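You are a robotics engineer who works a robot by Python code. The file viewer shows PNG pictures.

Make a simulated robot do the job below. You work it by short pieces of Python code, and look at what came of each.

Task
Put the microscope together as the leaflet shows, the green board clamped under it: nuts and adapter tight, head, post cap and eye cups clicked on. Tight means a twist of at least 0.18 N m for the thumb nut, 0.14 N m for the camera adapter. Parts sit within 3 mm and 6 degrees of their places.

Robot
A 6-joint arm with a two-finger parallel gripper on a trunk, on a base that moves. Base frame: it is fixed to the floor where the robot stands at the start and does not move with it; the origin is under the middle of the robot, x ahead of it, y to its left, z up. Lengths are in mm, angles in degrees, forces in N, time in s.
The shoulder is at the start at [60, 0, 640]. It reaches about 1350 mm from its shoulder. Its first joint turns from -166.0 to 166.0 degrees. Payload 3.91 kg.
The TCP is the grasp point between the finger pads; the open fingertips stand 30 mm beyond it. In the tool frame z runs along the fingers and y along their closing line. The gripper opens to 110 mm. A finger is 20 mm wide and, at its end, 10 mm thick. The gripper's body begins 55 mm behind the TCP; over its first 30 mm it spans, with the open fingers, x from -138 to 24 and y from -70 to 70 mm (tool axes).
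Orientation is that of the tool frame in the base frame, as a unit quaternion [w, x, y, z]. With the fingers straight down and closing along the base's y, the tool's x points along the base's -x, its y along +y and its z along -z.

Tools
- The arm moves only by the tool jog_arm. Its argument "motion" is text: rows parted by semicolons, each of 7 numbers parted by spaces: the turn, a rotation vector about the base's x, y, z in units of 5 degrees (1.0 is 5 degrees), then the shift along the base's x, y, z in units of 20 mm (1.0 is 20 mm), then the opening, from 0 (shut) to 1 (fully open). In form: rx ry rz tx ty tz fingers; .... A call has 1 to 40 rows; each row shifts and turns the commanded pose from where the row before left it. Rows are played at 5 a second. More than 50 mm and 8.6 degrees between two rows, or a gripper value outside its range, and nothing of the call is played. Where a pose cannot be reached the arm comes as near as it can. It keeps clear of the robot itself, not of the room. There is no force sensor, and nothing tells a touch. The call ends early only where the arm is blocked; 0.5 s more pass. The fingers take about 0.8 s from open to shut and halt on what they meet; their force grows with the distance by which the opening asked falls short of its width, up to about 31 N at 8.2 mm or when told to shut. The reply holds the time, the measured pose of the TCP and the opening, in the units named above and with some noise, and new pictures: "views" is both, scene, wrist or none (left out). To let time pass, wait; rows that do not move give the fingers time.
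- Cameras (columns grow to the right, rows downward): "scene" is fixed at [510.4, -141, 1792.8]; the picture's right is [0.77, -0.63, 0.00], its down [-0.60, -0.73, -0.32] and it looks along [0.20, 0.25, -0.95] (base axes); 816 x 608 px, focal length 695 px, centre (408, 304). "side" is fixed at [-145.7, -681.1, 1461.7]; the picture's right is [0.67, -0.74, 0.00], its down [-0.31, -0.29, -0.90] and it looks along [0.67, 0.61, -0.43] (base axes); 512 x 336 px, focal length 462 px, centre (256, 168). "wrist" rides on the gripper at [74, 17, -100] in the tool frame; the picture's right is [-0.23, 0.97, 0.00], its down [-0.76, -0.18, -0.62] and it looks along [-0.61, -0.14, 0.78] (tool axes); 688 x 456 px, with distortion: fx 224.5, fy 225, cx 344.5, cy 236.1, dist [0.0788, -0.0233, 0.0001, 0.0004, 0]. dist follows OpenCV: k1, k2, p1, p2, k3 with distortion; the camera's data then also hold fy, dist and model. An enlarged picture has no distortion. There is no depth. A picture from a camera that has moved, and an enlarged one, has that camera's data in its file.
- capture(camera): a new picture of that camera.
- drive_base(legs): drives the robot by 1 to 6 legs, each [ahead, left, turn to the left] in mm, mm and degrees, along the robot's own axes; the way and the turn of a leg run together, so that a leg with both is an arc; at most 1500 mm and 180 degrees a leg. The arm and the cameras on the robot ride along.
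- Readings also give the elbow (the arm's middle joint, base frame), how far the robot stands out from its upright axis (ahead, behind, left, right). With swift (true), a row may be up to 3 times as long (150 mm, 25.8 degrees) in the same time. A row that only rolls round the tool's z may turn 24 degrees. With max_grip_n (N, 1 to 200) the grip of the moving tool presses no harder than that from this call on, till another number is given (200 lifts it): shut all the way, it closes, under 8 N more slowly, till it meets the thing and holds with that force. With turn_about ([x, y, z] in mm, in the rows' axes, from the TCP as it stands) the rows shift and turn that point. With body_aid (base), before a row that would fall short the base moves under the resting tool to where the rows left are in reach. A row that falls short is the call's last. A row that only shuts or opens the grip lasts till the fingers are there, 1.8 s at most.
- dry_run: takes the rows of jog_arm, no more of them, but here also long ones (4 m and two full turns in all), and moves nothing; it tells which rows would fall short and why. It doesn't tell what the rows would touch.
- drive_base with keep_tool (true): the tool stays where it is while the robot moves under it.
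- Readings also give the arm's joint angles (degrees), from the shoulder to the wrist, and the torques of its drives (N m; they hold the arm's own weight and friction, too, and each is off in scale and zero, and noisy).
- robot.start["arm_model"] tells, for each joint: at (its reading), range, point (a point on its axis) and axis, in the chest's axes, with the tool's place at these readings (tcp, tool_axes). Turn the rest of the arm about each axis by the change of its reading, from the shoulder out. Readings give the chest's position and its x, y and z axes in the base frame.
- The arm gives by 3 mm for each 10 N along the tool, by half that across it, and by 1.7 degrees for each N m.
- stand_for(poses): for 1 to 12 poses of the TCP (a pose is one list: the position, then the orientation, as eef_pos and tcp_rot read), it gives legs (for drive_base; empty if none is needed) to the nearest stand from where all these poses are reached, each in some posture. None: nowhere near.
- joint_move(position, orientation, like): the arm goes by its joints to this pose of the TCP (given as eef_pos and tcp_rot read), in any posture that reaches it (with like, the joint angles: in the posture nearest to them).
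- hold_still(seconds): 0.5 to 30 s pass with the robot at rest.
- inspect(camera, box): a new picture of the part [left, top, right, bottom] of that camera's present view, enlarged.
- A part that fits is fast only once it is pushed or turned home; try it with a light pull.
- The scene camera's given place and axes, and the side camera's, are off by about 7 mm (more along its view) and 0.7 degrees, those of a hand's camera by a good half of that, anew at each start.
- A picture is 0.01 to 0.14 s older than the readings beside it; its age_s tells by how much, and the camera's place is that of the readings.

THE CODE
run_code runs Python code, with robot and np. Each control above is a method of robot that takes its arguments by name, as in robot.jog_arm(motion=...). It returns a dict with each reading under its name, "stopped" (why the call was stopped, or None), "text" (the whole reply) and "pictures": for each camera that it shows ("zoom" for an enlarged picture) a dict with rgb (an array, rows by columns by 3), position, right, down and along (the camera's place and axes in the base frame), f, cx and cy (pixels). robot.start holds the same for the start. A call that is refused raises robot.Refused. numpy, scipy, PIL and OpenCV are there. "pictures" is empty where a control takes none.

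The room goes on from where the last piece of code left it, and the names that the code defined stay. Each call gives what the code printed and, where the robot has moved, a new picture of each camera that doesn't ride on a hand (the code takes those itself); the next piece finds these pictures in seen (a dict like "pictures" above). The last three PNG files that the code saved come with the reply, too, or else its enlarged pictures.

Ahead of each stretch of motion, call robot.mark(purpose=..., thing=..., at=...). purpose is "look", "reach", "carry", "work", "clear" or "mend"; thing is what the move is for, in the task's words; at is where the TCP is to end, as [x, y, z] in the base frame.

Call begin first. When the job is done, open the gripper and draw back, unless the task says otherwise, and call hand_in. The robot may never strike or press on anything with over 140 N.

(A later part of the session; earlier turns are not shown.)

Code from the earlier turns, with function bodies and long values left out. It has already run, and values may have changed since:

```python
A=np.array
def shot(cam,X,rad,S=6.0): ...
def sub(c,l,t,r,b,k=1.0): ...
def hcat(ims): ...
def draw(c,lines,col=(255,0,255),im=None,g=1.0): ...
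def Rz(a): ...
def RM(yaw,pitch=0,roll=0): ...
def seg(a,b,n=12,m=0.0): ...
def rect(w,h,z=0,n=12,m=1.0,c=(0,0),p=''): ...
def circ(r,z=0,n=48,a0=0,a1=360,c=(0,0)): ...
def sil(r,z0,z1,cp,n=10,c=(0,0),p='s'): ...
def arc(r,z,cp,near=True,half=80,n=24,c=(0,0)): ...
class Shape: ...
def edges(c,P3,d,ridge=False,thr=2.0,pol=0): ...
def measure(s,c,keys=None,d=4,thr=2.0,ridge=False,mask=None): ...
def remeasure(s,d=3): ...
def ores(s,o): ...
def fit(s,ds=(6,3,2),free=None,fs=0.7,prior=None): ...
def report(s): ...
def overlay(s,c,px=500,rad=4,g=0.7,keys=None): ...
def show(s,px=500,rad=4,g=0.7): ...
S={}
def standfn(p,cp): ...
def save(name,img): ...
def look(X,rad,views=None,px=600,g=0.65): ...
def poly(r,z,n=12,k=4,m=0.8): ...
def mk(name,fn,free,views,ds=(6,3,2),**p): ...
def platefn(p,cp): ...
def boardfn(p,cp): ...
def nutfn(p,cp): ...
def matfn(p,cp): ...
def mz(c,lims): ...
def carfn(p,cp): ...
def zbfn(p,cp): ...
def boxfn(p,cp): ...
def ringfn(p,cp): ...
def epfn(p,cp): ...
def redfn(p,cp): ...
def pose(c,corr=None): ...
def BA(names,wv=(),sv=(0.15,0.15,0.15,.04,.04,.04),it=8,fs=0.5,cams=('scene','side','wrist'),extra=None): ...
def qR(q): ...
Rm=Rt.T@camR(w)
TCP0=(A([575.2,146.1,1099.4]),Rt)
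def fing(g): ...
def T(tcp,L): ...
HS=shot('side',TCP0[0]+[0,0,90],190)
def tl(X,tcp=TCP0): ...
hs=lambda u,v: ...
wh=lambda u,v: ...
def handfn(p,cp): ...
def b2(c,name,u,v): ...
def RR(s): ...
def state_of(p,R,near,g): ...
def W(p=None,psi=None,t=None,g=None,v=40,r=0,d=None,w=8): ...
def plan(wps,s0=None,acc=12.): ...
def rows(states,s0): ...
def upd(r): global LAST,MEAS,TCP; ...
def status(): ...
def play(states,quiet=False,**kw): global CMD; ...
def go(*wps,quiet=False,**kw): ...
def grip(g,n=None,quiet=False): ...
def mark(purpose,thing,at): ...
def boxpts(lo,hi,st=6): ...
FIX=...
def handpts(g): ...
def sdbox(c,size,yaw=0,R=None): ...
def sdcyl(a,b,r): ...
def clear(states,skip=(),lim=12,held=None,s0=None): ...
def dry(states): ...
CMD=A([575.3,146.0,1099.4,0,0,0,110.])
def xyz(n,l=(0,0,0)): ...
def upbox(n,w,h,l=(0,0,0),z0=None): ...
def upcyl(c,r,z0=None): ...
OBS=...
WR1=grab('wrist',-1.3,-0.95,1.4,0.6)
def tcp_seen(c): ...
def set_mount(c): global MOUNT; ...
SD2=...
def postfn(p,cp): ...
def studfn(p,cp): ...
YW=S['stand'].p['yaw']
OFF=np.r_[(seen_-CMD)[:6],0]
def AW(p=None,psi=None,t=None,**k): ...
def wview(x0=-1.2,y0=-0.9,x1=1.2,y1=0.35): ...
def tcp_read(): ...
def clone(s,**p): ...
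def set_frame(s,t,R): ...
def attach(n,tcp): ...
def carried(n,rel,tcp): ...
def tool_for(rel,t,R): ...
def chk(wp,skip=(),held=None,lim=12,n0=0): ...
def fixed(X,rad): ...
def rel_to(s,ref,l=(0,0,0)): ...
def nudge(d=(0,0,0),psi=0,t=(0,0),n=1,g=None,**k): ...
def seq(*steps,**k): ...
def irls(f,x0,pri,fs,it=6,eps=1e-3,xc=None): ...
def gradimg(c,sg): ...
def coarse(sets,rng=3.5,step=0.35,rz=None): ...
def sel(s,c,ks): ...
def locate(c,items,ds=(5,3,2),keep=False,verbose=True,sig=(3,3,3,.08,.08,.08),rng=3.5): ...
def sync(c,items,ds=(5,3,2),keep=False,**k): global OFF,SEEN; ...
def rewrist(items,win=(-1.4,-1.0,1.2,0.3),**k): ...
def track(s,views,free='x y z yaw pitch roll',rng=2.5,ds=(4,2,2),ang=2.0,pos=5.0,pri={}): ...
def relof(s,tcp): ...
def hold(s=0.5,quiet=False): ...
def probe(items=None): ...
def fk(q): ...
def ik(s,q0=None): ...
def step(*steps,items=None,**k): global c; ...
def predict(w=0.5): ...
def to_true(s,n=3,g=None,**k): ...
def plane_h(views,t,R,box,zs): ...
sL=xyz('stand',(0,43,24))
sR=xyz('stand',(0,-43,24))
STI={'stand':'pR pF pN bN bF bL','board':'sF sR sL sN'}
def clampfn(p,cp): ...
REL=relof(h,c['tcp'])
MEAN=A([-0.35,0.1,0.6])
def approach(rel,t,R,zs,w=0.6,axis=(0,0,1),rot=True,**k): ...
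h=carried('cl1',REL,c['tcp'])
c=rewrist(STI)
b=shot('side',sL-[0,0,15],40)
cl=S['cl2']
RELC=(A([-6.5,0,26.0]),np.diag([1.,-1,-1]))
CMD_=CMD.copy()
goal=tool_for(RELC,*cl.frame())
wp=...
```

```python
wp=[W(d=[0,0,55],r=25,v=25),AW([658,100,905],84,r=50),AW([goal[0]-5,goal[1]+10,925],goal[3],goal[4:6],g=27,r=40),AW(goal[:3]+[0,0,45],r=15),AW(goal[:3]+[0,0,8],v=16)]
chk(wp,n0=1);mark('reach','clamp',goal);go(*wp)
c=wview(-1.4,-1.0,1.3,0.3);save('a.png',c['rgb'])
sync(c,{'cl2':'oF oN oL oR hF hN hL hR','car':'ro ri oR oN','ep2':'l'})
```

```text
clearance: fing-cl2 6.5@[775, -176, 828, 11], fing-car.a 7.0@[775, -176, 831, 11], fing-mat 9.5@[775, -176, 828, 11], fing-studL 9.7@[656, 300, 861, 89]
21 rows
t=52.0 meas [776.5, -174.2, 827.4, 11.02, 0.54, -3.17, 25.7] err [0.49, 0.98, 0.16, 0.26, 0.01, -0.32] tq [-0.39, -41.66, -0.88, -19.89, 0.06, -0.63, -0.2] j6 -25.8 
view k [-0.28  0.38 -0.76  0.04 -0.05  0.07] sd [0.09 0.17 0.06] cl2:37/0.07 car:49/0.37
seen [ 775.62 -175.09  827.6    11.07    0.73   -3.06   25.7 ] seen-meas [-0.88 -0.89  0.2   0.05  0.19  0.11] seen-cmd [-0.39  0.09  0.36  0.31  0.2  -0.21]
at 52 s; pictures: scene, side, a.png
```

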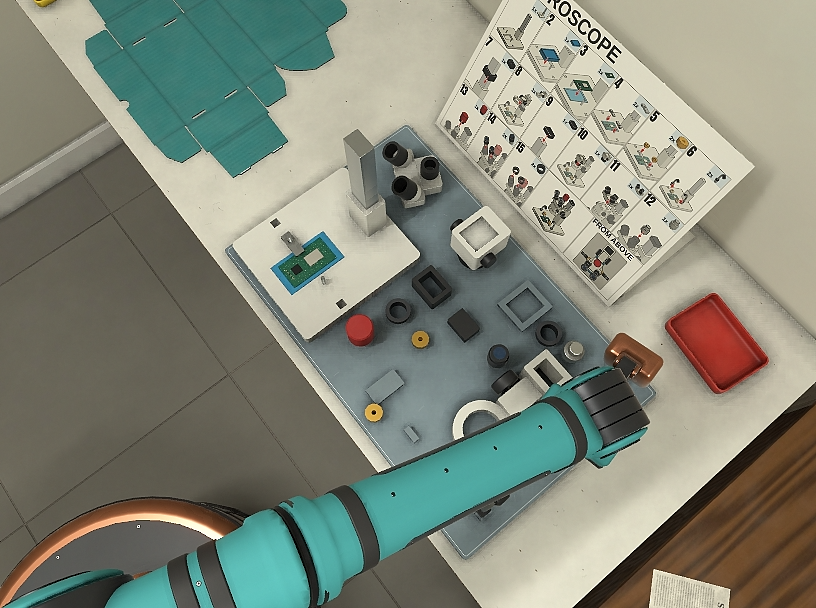

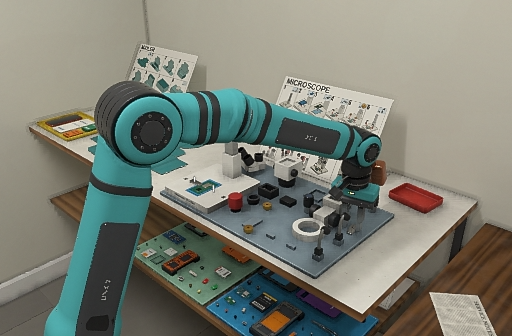

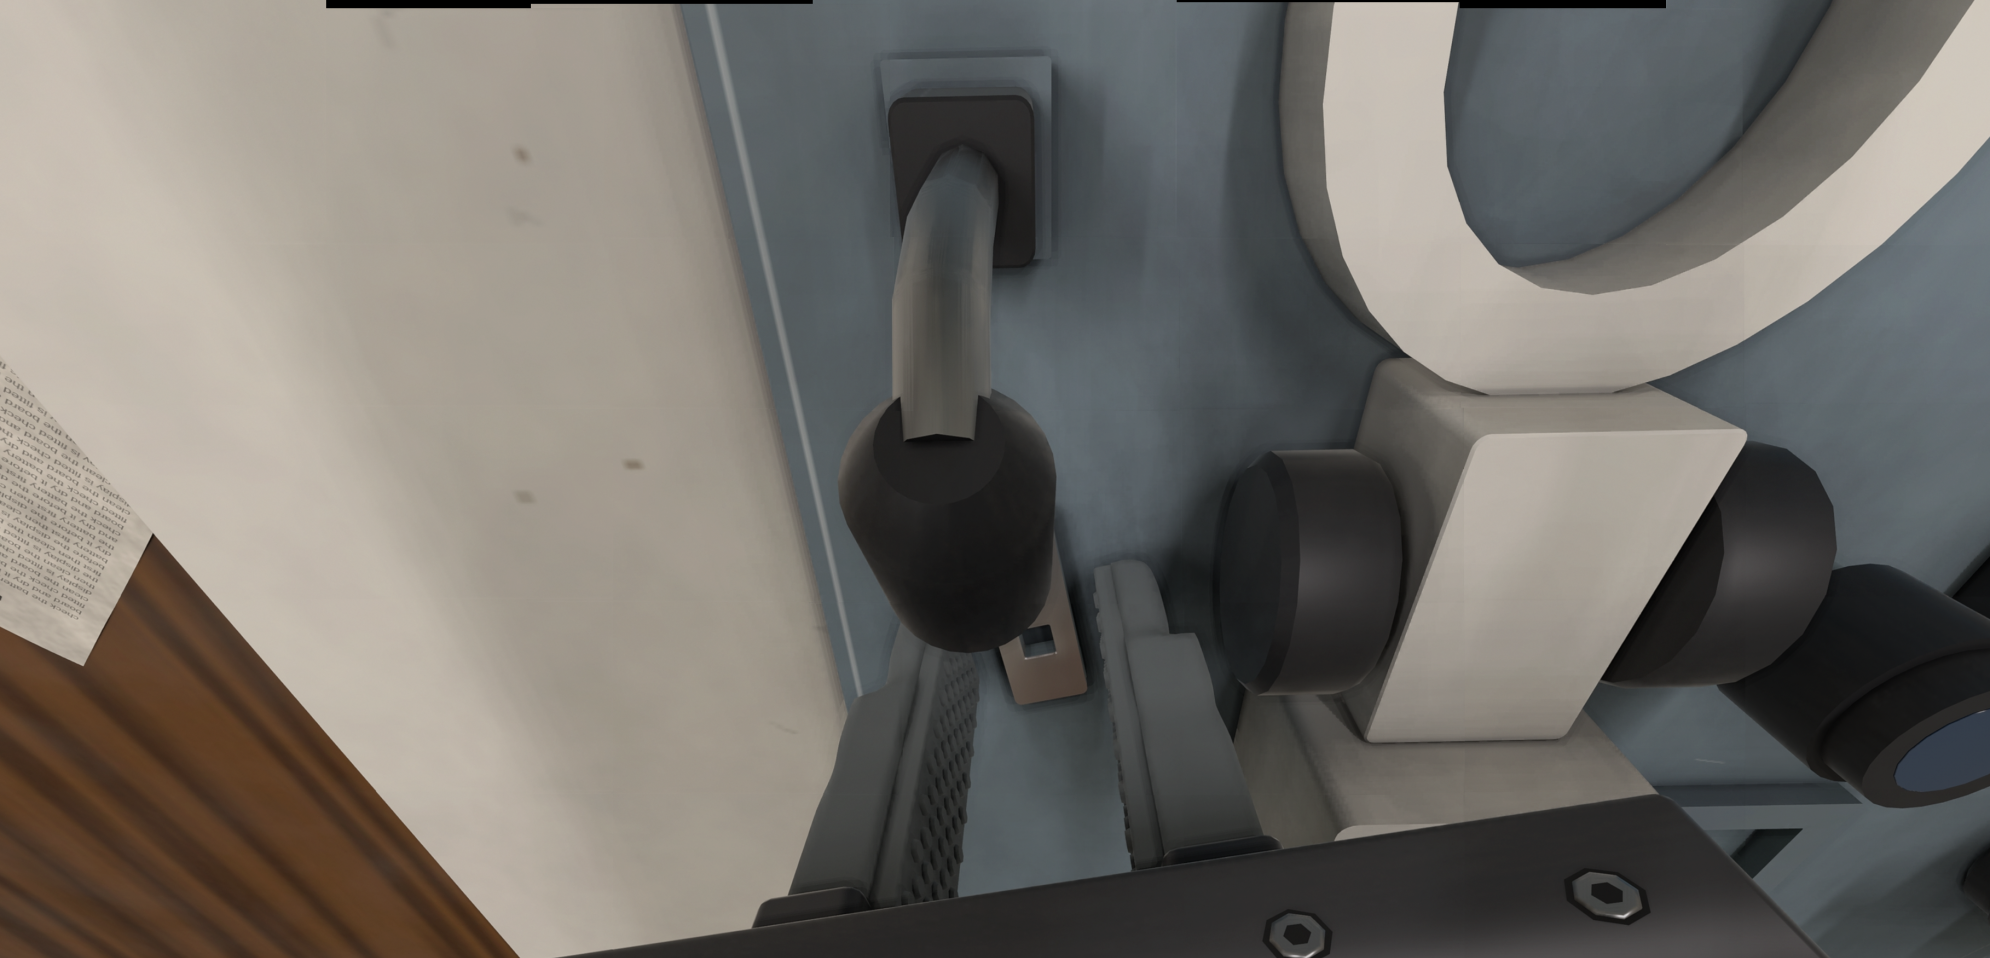

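```python
WL2=c
predict(0.7);to_true(goal,2);grip(0)
REL=RELC
CMD_=CMD.copy();CMD[3]=-80;g2=tool_for(REL,sR+[0,0,9],Rz(YW+90));CMD[3]=CMD_[3];print(g2.round(2))
OFF[:]=[*MEAN,-0.1,0,0.1,0]
wp=[W(d=[0,0,98],r=30,v=30),AW([680,60,915],-70,(0,0),r=70),AW([g2[0],g2[1]-15,895],g2[3],g2[4:6],r=25),AW(g2[:3]+[0,0,12],r=8,v=25),AW(g2[:3],v=8)]
held=(boxpts([-22,-8,26],[21,8,32],4),16);chk(wp,('cl2',),held,n0=1)
assert 13<MEAS[6]<17
mark('carry','clamp',g2);go(*wp);del OBS['cl2']
c=wview(-1.4,-1.0,1.3,0.3);save('a.png',c['rgb'])
```

```text
t=52.8 meas [778.2, -174.2, 820.4, 10.57, 0.25, -2.74, 25.7] err [2.42, 1.48, 1.0, 0.02, -0.07, -0.2] tq [0.42, -42.77, -0.53, -19.64, 0.15, -0.58, -0.16] j6 -24.9 
t=53.3 meas [778.2, -174.1, 820.2, 10.57, 0.37, -2.73, 14.8] err [2.42, 1.58, 0.8, 0.02, 0.04, -0.19] tq [0.69, -40.77, -0.51, -20.07, 0.21, -0.69, -0.08] j6 -24.9 
[655.06 228.07 867.01 -91.     0.     0.     0.  ]
clearance: held-studR 2.1@[655, 228, 867, -91], fing-studR 6.4@[655, 228, 867, -91]
20 rows
t=58.5 meas [657.3, 228.0, 866.8, -90.65, 0.08, 0.08, 14.8] err [1.89, 0.03, 0.39, 0.26, 0.08, 0.18] tq [0.8, -31.98, -0.5, -20.17, 0.01, -0.41, 0.01] j6 111.7
at 58 s; pictures: scene, side, a.png
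```

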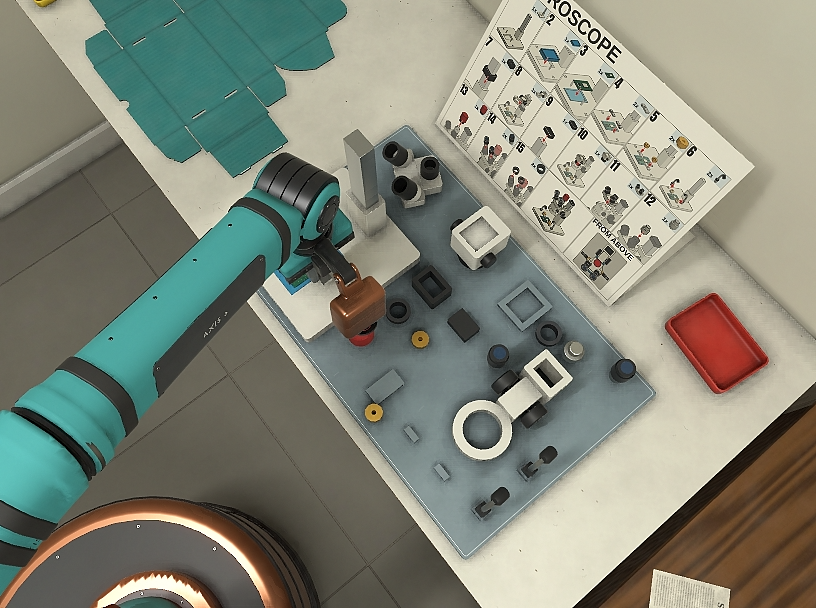

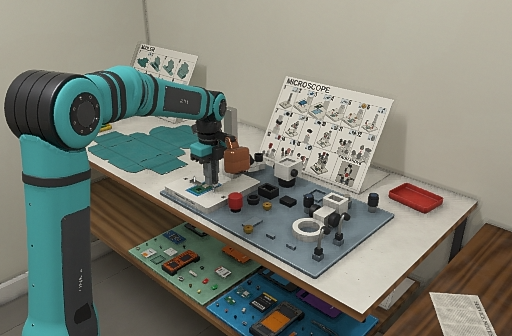

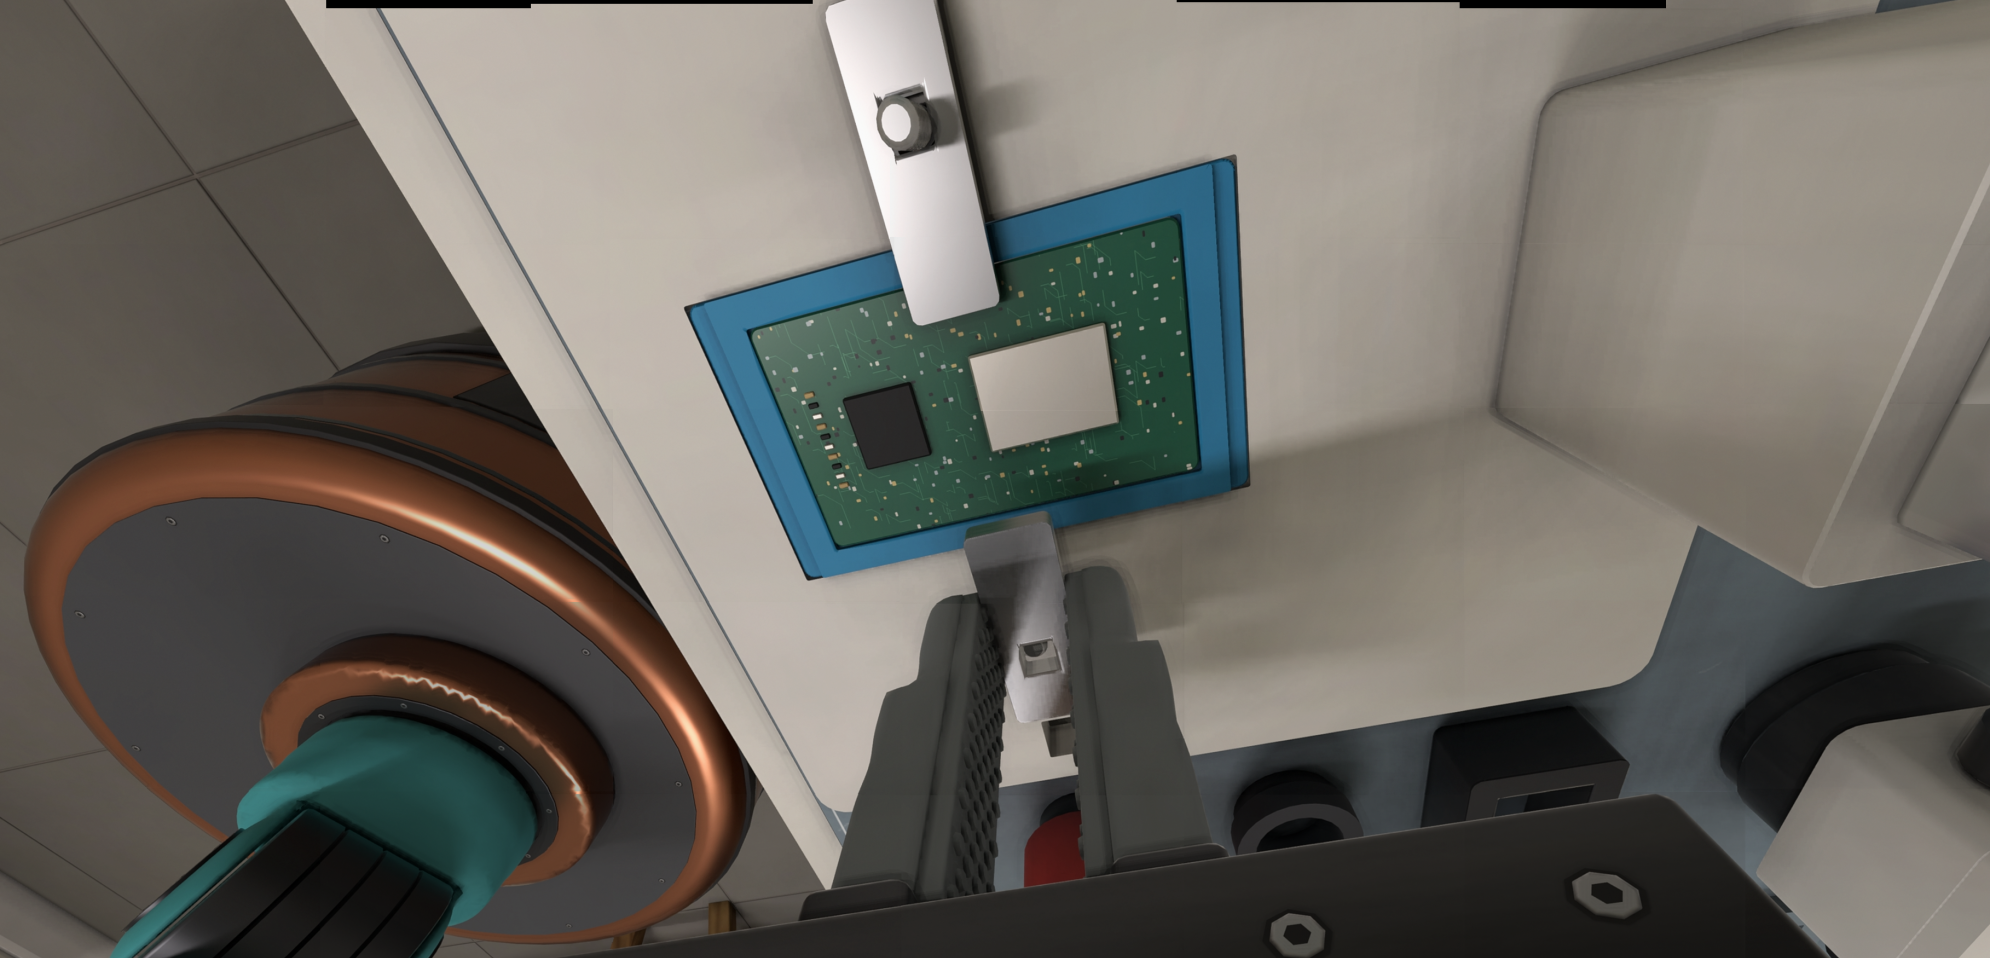

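```python
STI2={'stand':'pL pF pN bN bF bR','board':'sF sR sL sN'}
sync(c,STI2)
b=shot('side',sR,40)
h=carried('cl2',REL,c['tcp']);print(rel_to(h,S['stand']))
track(h,[(c,'oN oL oR hF hN hL hR bF'),(b,'oN bN bL')],'x y z yaw pitch',rng=2.5,ang=.7);print(rel_to(h,S['stand']));print(relof(h,c['tcp'])[0])
save('a.png',show(h,700,rad=14))
```

```text
view k [ 0.04  0.79 -0.3  -0.02  0.05  0.08] sd [0.09 0.14 0.05] stand:81/0.14 board:27/1.41
seen [656.67 228.78 865.89 -90.65   0.05  -0.03  14.8 ] seen-meas [-0.63  0.78 -0.91 -0.   -0.03 -0.11] seen-cmd [ 1.25  0.8  -0.52  0.25  0.05  0.07]
[  1.64 -42.24  31.87  90.35  -0.05  -0.03]
x=656.55(0.04) y=223.92(0.08) z=839.82(0.14) yaw=89.53(0.15) pitch=-0.24(0.29) | wrist:46/0.14 side:17/0.12
[  1.56 -40.63  31.81  90.54  -0.24  -0.03]
[-4.88639238 -0.07340757 26.0613994 ]
at 58 s; pictures: a.png
```

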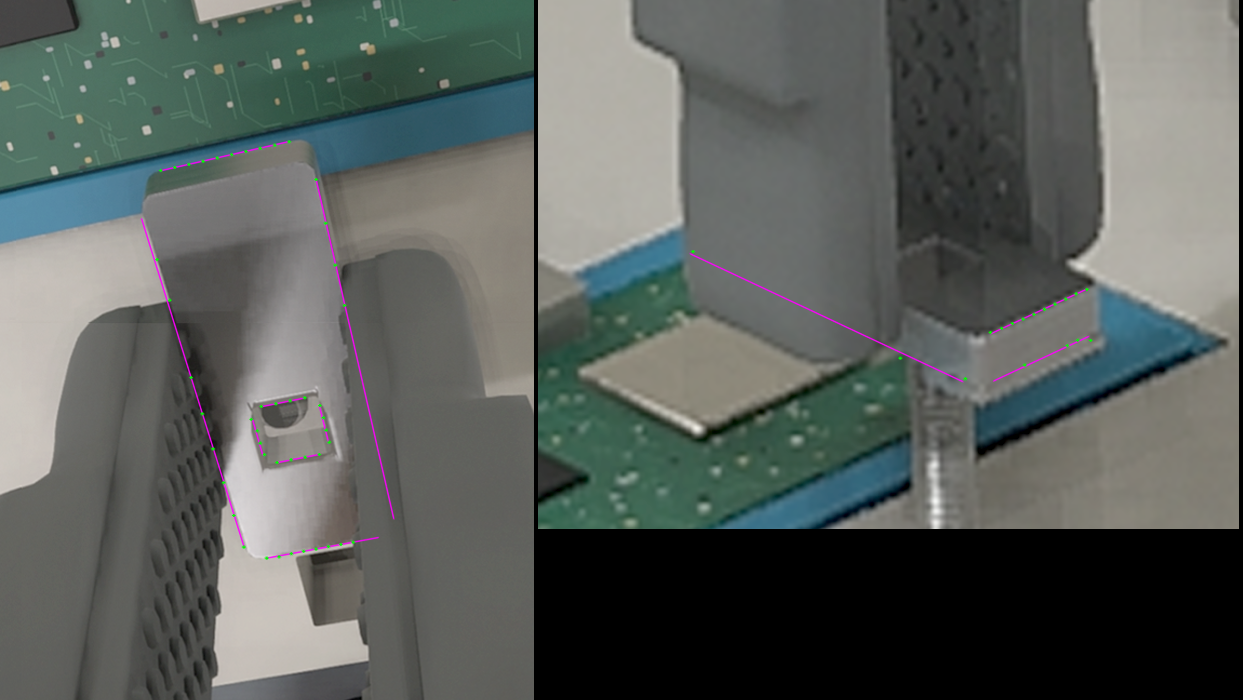

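```python
REL=relof(h,c['tcp'])
approach(REL,sR,Rz(YW+90),[7.2,6.2,5,3.5,2],rot=False,w=0.5)
c=rewrist(STI2);h=carried('cl2',REL,c['tcp']);track(h,[(c,'oN oL oR bF')],'x y z yaw',rng=0,pri=dict(z=.3));r_=rel_to(h,S['stand']);print(r_)
if r_[2]<27 and abs(r_[0])<0.9 and abs(r_[1]+43)<0.9:
    approach(REL,sR,Rz(YW+90),[-2,-7,-12,-15.5,-17],rot=False)
    c=rewrist(STI2);h=carried('cl2',REL,c['tcp']);r_=rel_to(h,S['stand']);print(r_)
b=shot('side',sR-[0,0,15],40);save('a.png',look(sR-[0,-8,17],28,[c,b],600))
```

```text
t=59.7 meas [655.4, 226.6, 860.4, -90.65, 0.16, -0.0, 14.8] err [0.79, 0.62, 0.37, 0.26, 0.16, 0.1] tq [1.92, -31.79, -0.06, -19.35, -0.35, -0.1, -0.2] j6 111.4 
view k [-0.27  0.68 -1.08 -0.03  0.06  0.02] sd [0.09 0.13 0.05] stand:81/0.10 board:28/1.48
seen [655.28 225.84 861.12 -90.64   0.13  -0.07  14.8 ] seen-meas [-0.12 -0.76  0.72  0.01 -0.03 -0.06] seen-cmd [ 0.66 -0.14  1.08  0.26  0.13  0.03]
x=655.19(0.06) y=220.99(0.08) z=835.00(0.16) yaw=89.59(0.20) | wrist:32/0.13
[  0.25 -43.58  26.99  90.59  -0.32  -0.06]
t=60.9 meas [655.9, 225.4, 841.2, -90.65, 0.0, 0.0, 14.8] err [1.11, -1.04, 1.01, 0.26, 0.0, 0.1] tq [1.58, -31.78, -0.05, -17.59, -0.45, 0.21, -0.14] j6 111.5 
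view k [ 0.85  0.07 -0.48 -0.01  0.05 -0.04] sd [0.07 0.1  0.04] stand:80/0.12 board:26/1.62
seen [655.42 225.9  840.94 -90.68   0.08  -0.06  14.8 ] seen-meas [-0.48  0.5  -0.26 -0.03  0.08 -0.06] seen-cmd [ 0.63 -0.54  0.75  0.22  0.08  0.04]
[  0.38 -43.51   6.86  90.51  -0.27  -0.06]
at 61 s; pictures: scene, side, a.png
```

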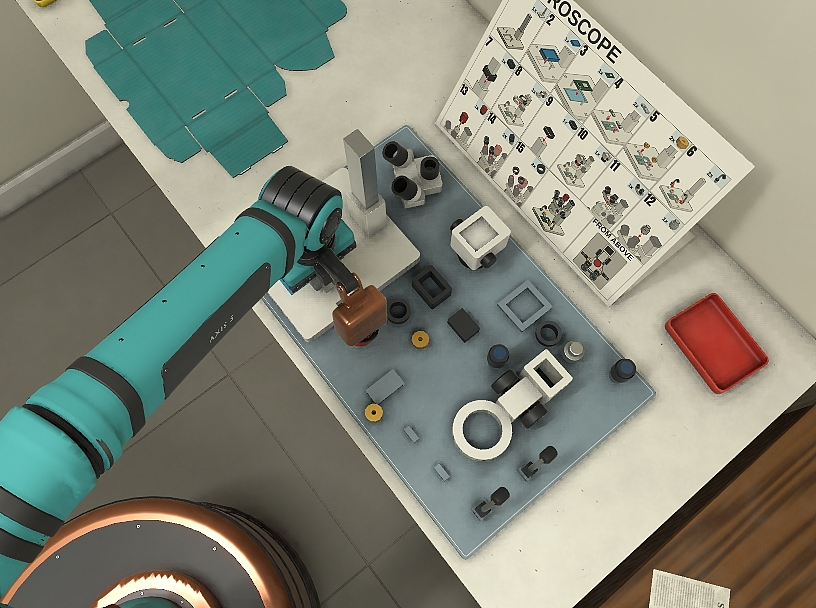

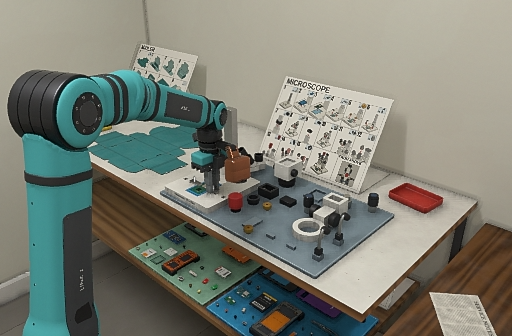

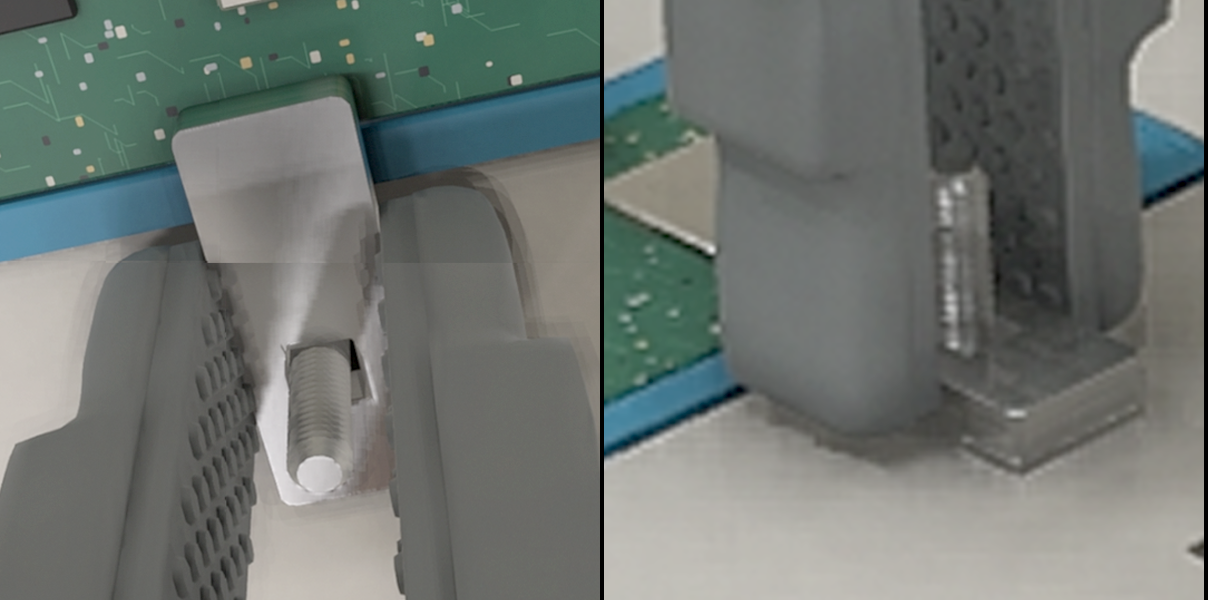

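```python
mark('clear','clamp',CMD[:3]);grip(26)
def mind(s,names,parts=None):
    R=RR(s);hp=handpts(s[6]);return min((OBS[n](P@R.T+s[:3]).min(),k,n) for k,P in hp.items() for n in names)
for nm,p in(('L',sL),('R',sR)):
    print(nm,[(a,round(mind(A([p[0],p[1],852,a,0,0,36]),['post','postblock'])[0])) for a in range(-150,201,10)])
print(S['nutA'],S['nutB'])
```

```text
t=61.5 meas [655.1, 224.8, 840.4, -90.65, 0.0, 0.0, 25.9] err [0.31, -1.64, 0.21, 0.26, 0.0, 0.1] tq [0.13, -32.38, -0.93, -20.31, 0.01, -0.25, 0.03] j6 111.4 
L [(-150, 38), (-140, 46), (-130, 43), (-120, 43), (-110, 46), (-100, 47), (-90, 45), (-80, 36), (-70, 24), (-60, 7), (-50, -8), (-40, -12), (-30, -11), (-20, -11), (-10, -11), (0, -8), (10, -6), (20, 9), (30, 23), (40, 31), (50, 42), (60, 43), (70, 46), (80, 46), (90, 45), (100, 42), (110, 43), (120, 46), (130, 46), (140, 28), (150, 13), (160, 4), (170, 1), (180, 1), (190, 3), (200, 21)]
R [(-150, 1), (-140, 2), (-130, 9), (-120, 21), (-110, 39), (-100, 43), (-90, 46), (-80, 46), (-70, 45), (-60, 42), (-50, 39), (-40, 30), (-30, 21), (-20, 7), (-10, -9), (0, -9), (10, -10), (20, -10), (30, -11), (40, -10), (50, -6), (60, 10), (70, 26), (80, 38), (90, 46), (100, 47), (110, 45), (120, 42), (130, 43), (140, 46), (150, 47), (160, 47), (170, 44), (180, 28), (190, 11), (200, 0)]
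x=589.60 y=20.38 z=804.00 yaw=0.01 r=13.04 hr=3.33 x=711.13 y=61.57 z=804.01 yaw=-1.02 r=13.01 hr=3.32
at 62 s; pictures: scene, side
```

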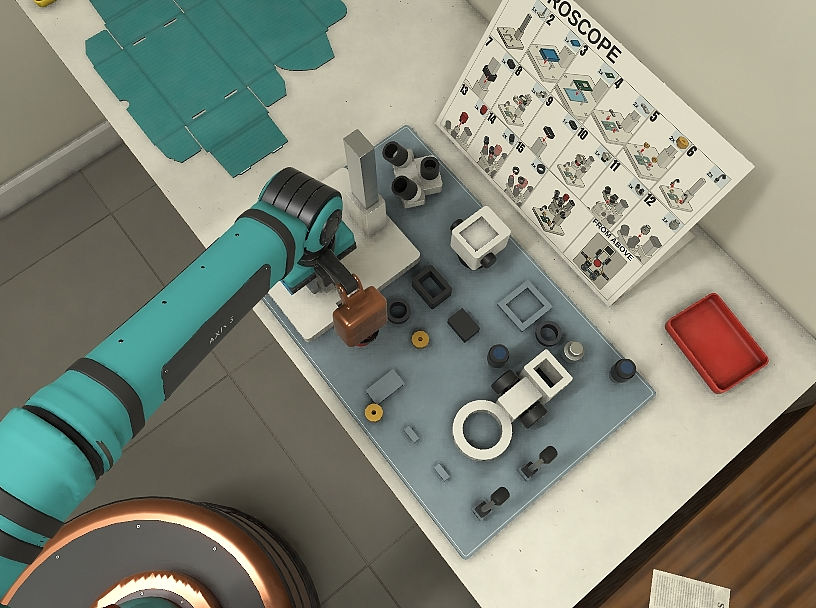

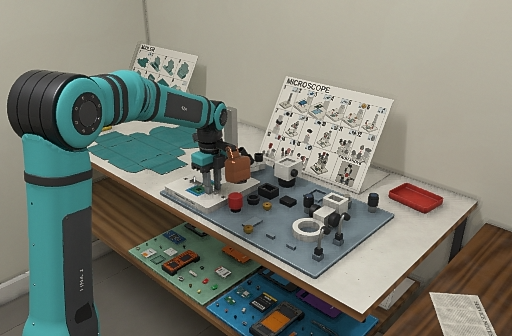

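```python
def boxlines(lo,hi):
    L=[];lo=A(lo,float);hi=A(hi,float)
    for ax in range(3):
        for a_ in(0,1):
            for b_ in(0,1):
                p=lo.copy();o=[i for i in range(3) if i!=ax];p[o[0]]=(lo,hi)[a_][o[0]];p[o[1]]=(lo,hi)[b_][o[1]];q=p.copy();q[ax]=hi[ax];L.append(A([p,q]))
    return L
HL=[l@Rm.T+[71,16.2,-97.8] for l in boxlines([-18,-16,-36],[18,16,0])]+boxlines([-138,-52,-150],[-62,52,-55])+boxlines([-24,-56,-105],[24,56,-55])
cc=rewrist(STI2);v1=shot('side',TCP[0]+[0,-30,80],150);v2=shot('scene',TCP[0]+[0,-40,80],130)
save('a.png',hcat([draw(HS,T(TCP0,HL),g=.7),draw(SD2,T(WR1['tcp'],HL),g=.7)]))
save('b.png',hcat([draw(v1,T(cc['tcp'],HL),g=.7),draw(sub(v2,0,0,*v2['rgb'].shape[1::-1],.6),T(cc['tcp'],HL),g=.7)]))
```

```text
view k [ 1.09  1.48 -0.76  0.03  0.05 -0.05] sd [0.07 0.1  0.04] stand:79/0.11 board:25/1.69
seen [654.77 224.79 840.44 -90.64   0.07  -0.11  25.9 ] seen-meas [-0.33 -0.01  0.04  0.01  0.07 -0.11] seen-cmd [-0.02 -1.65  0.25  0.26  0.07 -0.01]
at 62 s; pictures: a.png, b.png
```

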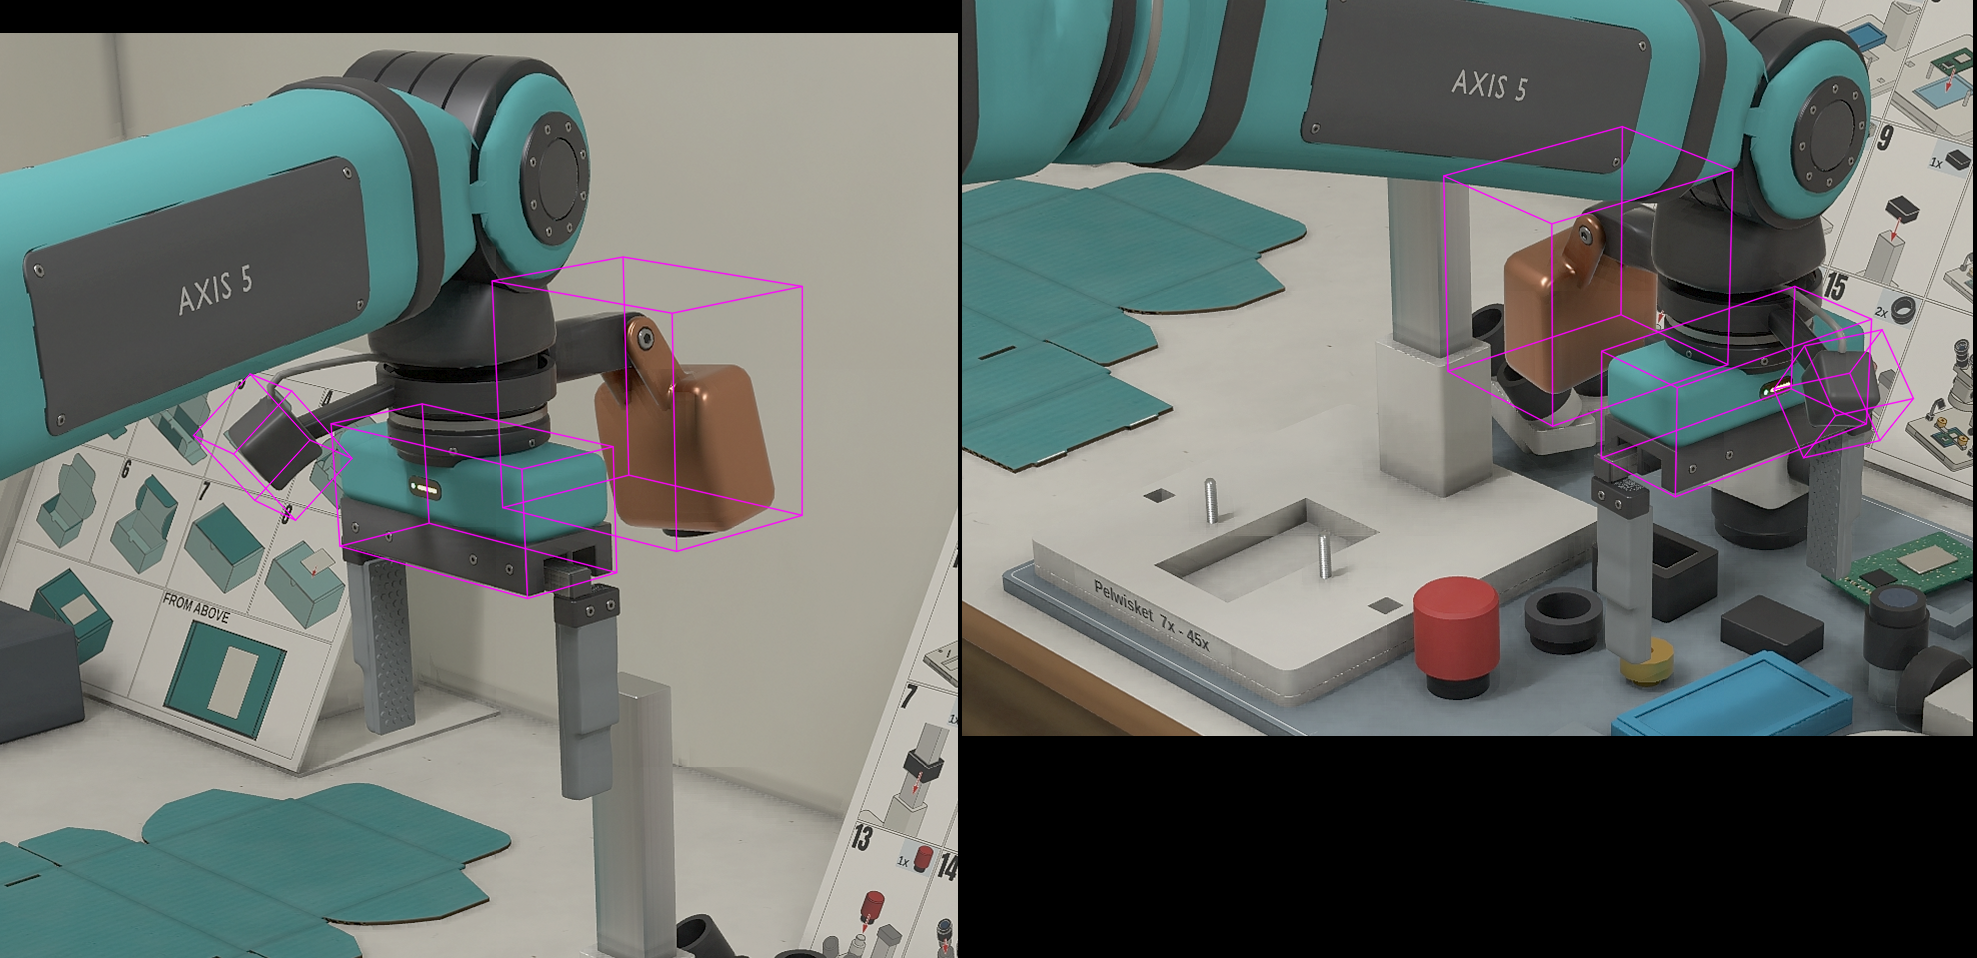

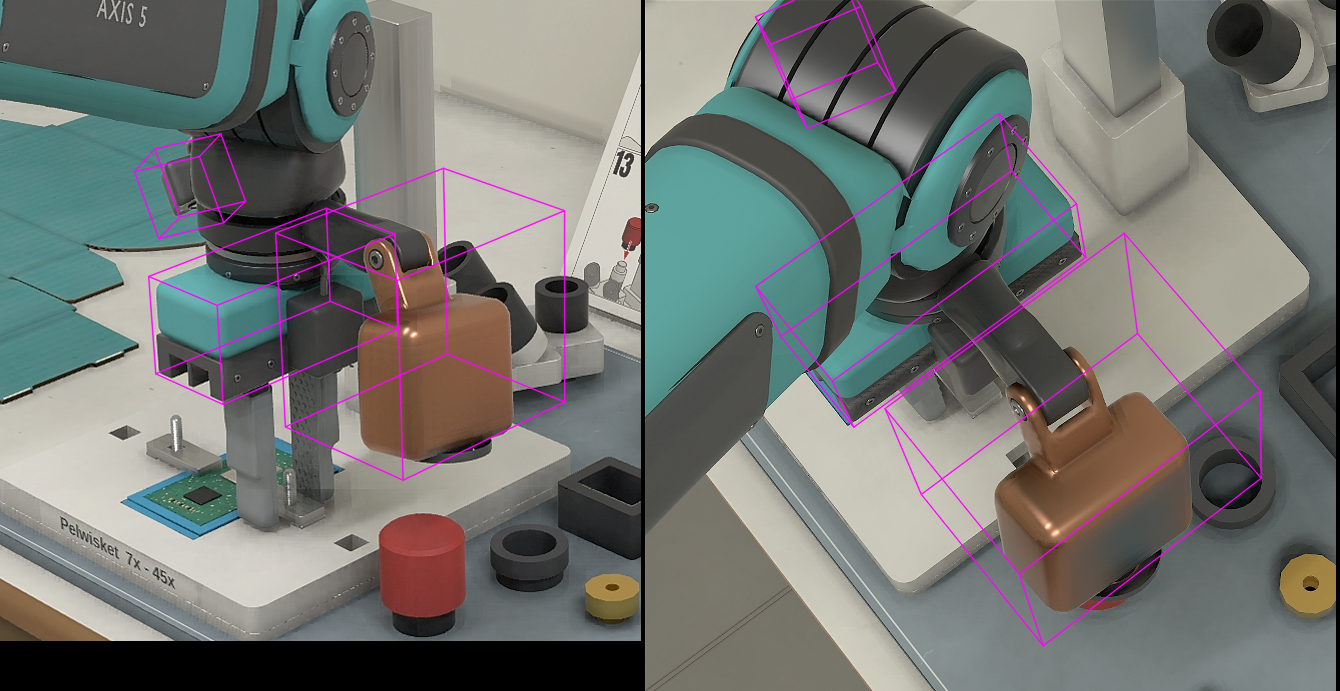

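```python
FIX['copper']=np.r_[boxpts([-139,-42,-125],[-85,42,-55],7),boxpts([-105,-18,-150],[-40,18,-115],8)]
FIX['box']=boxpts([-62,-20,-100],[-24,20,-55]);FIX['cam']=np.r_[boxpts([-15,-14,-29],[15,14,1],5)@Rm.T+[71,16.2,-97.8],seg([84,19,-125],[35,8,-135],8),seg([90,21,-135],[40,9,-150],8)]
for nm,p in(('L',sL),('R',sR)):
    print(nm,[(a,round(mind(A([p[0],p[1],852,a,0,0,36]),['post','postblock'])[0])) for a in ([10,15,20,25,30,140,150,160,170,180,190] if nm=='L' else [-150,-145,-140,-135,-130,-30,-25,-20,-15])])
OBS['clL']=sdbox(xyz('stand',(0,37,3.3)),[16,42,6.6],YW);OBS['clR']=sdbox(xyz('stand',(0,-37,3.3)),[16,42,6.6],YW)
OFF[:]=[*MEAN,0.1,0,0,0]
p=xyz('nutB');PSI=S['nutB'].p['yaw']-45
wp=[W(d=[0,0,50],r=25,v=25),AW([p[0]-6,p[1]+12,885],PSI,(0,0),g=38,r=35),AW([p[0],p[1],850],r=12),AW([p[0],p[1],824],v=12)]
chk(wp,n0=1);mark('reach','thumb nut',[p[0],p[1],824]);go(*wp)
c=wview(-1.4,-1.0,1.3,0.3);save('a.png',c['rgb'])
sync(c,{'nutB':None,'cupA':'i o','cap':'oF oN oL','ep1':'l'});print(relof(S['nutB'],c['tcp'])[0])
```

```text
L [(10, 3), (15, 11), (20, 19), (25, 25), (30, 31), (140, 32), (150, 19), (160, 11), (170, 5), (180, 6), (190, 8)]
R [(-150, 6), (-145, 6), (-140, 8), (-135, 12), (-130, 16), (-30, 29), (-25, 23), (-20, 16), (-15, 8)]
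clearance: fing-nutB 6.0@[711, 62, 830, -46], fing-mat 6.1@[711, 62, 824, -46], fing-studR 9.8@[655, 226, 863, -91], fing-cupA 11.4@[711, 62, 830, -46]
11 rows
t=64.2 meas [710.2, 59.0, 824.7, -46.05, -0.15, -0.06, 38.0] err [-1.28, -2.47, 1.3, 0.07, -0.15, -0.06] tq [0.06, -34.54, -0.58, -19.33, -0.1, -0.64, -0.07] j6 51.4 
view k [ 1.8   0.59 -0.68  0.01  0.    0.02] sd [0.14 0.14 0.05] nutB:72/0.24 cupA:56/0.29 cap:8/0.32
seen [710.18  59.02 824.86 -46.09  -0.1    0.    38.  ] seen-meas [-0.02  0.02  0.16 -0.04  0.05  0.06] seen-cmd [-1.3  -2.44  1.46  0.03 -0.1   0.  ]
[ 1.19914141  2.47789426 20.8396248 ]
at 64 s; pictures: scene, side, a.png
```

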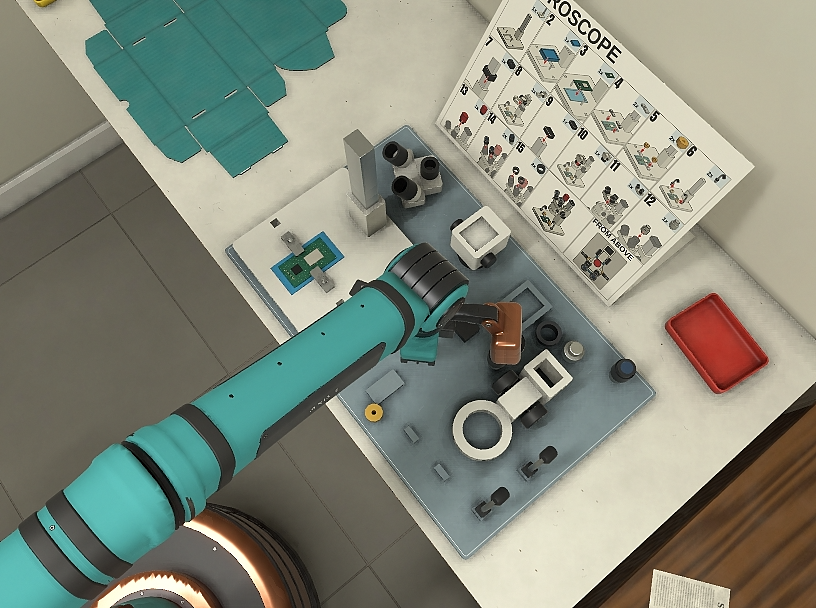

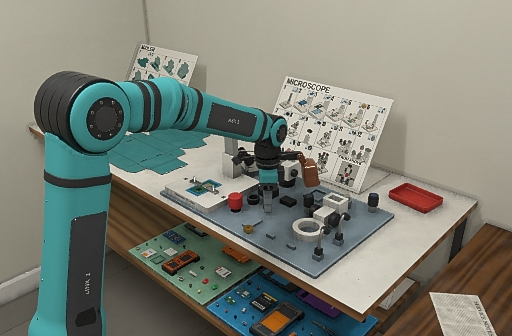

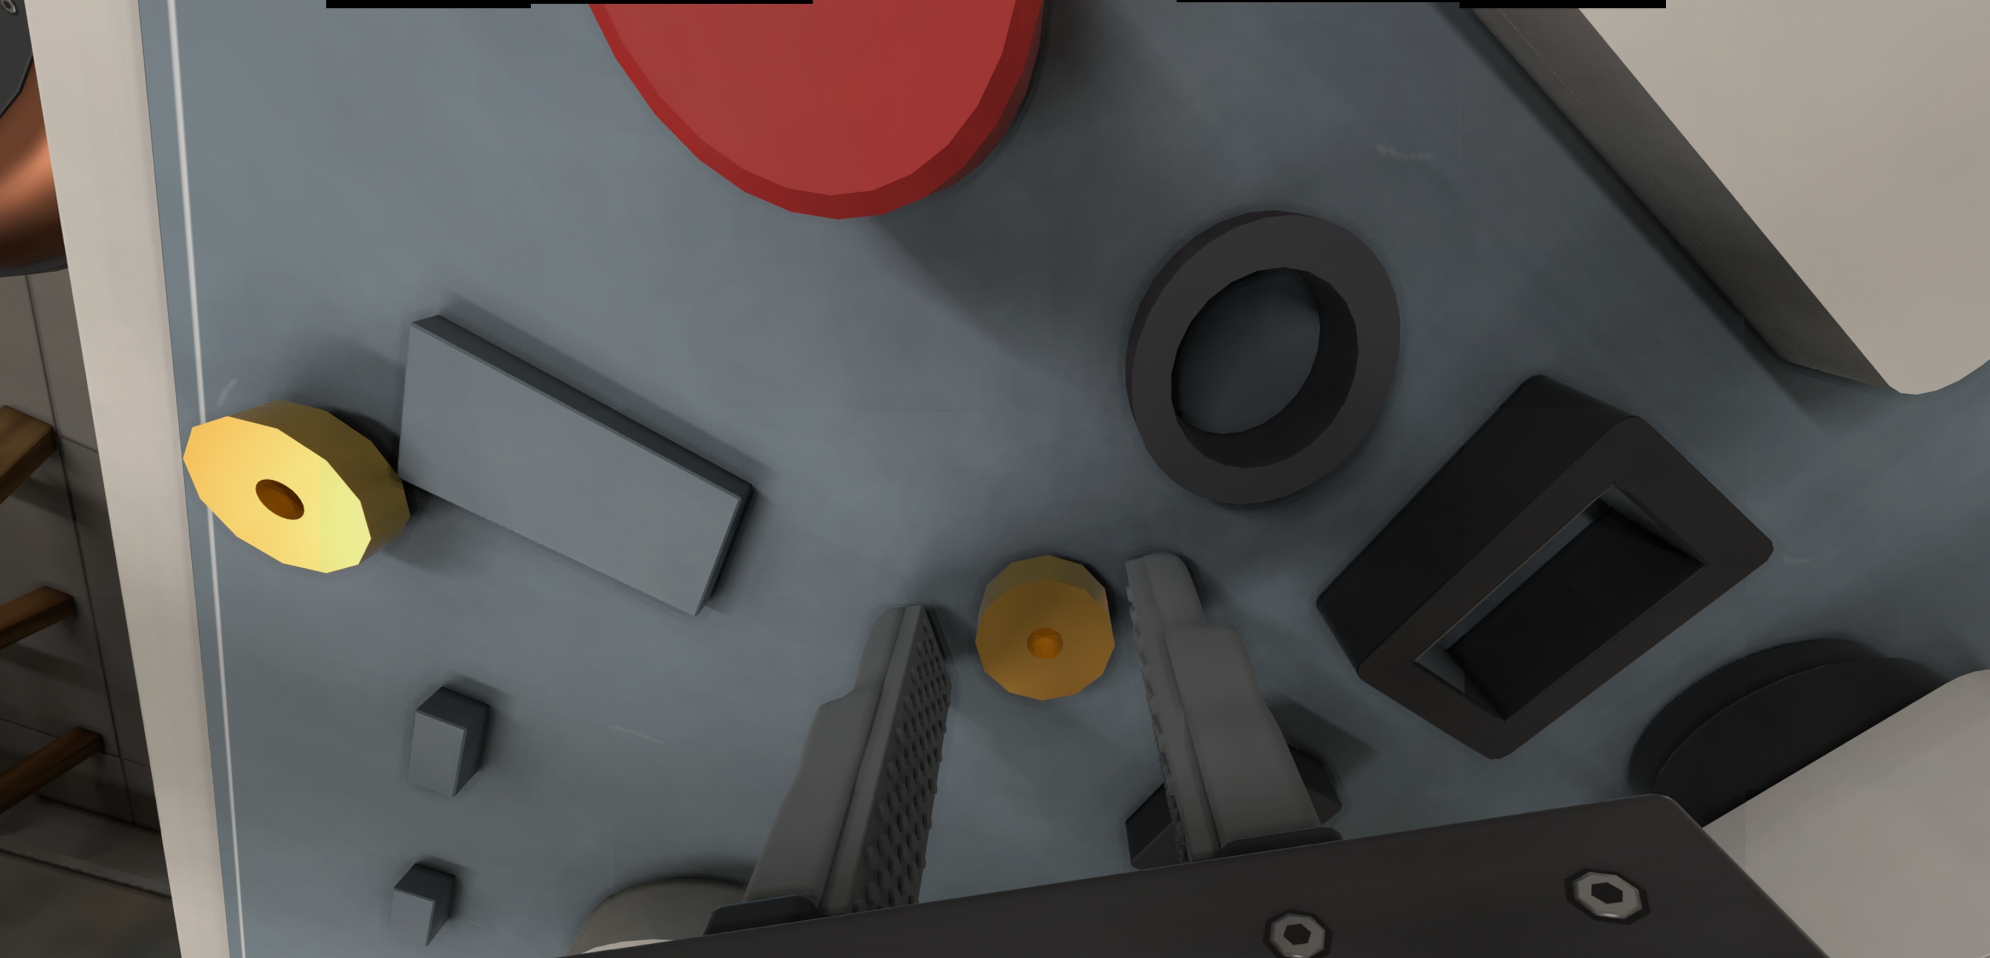

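```python
predict(0.55);to_true([p[0],p[1],824.2,PSI,0,0,0],1,g=32);grip(0)
c=wview(-0.5,-0.7,0.6,0.3);c['tcp']=tcp_seen(c)
RELN=(A([0,0,20.2]),relof(S['nutB'],(TCP[0],RR([0,0,0,PSI,0,0])))[1])
h=carried('nutB',RELN,c['tcp']);track(h,[(c,None)],'x y z yaw',rng=2,pri=dict(z=.5));REL=relof(h,c['tcp']);print(REL[0])
save('a.png',show(h,400))
```

```text
t=65.1 meas [712.7, 61.6, 823.8, -46.05, -0.26, -0.02, 32.0] err [0.69, -1.27, 0.67, -0.0, -0.36, -0.01] tq [0.44, -34.9, -0.88, -19.07, 0.05, -0.53, -0.17] j6 51.6 
t=65.7 meas [712.2, 61.7, 823.6, -46.05, -0.26, -0.02, 25.1] err [0.19, -1.17, 0.47, -0.0, -0.36, -0.01] tq [0.2, -35.34, -0.82, -18.97, 0.08, -0.52, -0.1] j6 51.6 
x=711.12(0.05) y=61.71(0.09) z=802.57(0.16) yaw=-0.90(0.53) | wrist:69/0.18
[ 0.80046654  0.01620941 19.98548749]
at 66 s; pictures: scene, side, a.png
```

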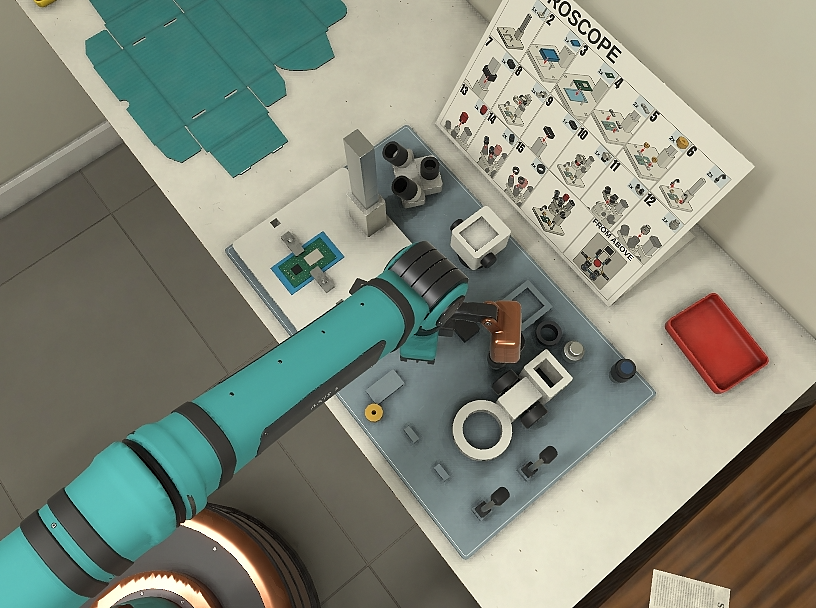

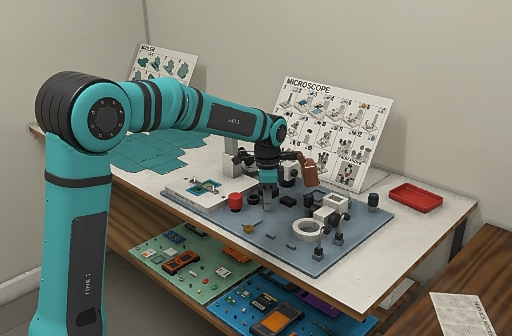

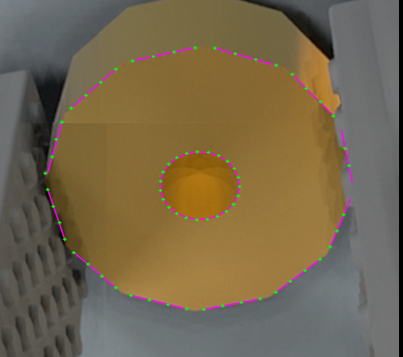

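```python
OFF[:]=[-0.2,0.8,0.3,0.1,0,0,0]
PSI=-21;g2=A([0,0,0,PSI,0,0,0.]);g2[:3]=sR+[0,0,19]-RR(g2)@REL[0]
wp=[W(d=[0,0,58],r=30,v=25),AW([g2[0]+4,g2[1]-30,895],PSI-8,(0,0),r=28),AW(g2[:3]+[0,0,12],PSI,r=8,v=20),AW(g2[:3],v=8)]
heldn=(boxpts([-13,-13,20],[13,13,36],4),25);chk(wp,('nutB',),heldn,n0=1)
mark('carry','thumb nut',g2);go(*wp);del OBS['nutB']
c=wview(-1.4,-1.0,1.3,0.3);save('a.png',c['rgb'])
```

```text
clearance: held-studR 2.1@[656, 221, 871, -21], fing-studR 11.7@[656, 221, 871, -21]
10 rows
t=68.1 meas [656.5, 221.0, 871.1, -21.09, -0.09, 0.13, 25.1] err [0.61, 0.53, 0.41, 0.01, -0.09, 0.13] tq [-0.77, -32.5, -0.51, -21.05, -0.01, -0.43, -0.04] j6 41.4
at 68 s; pictures: scene, side, a.png
```

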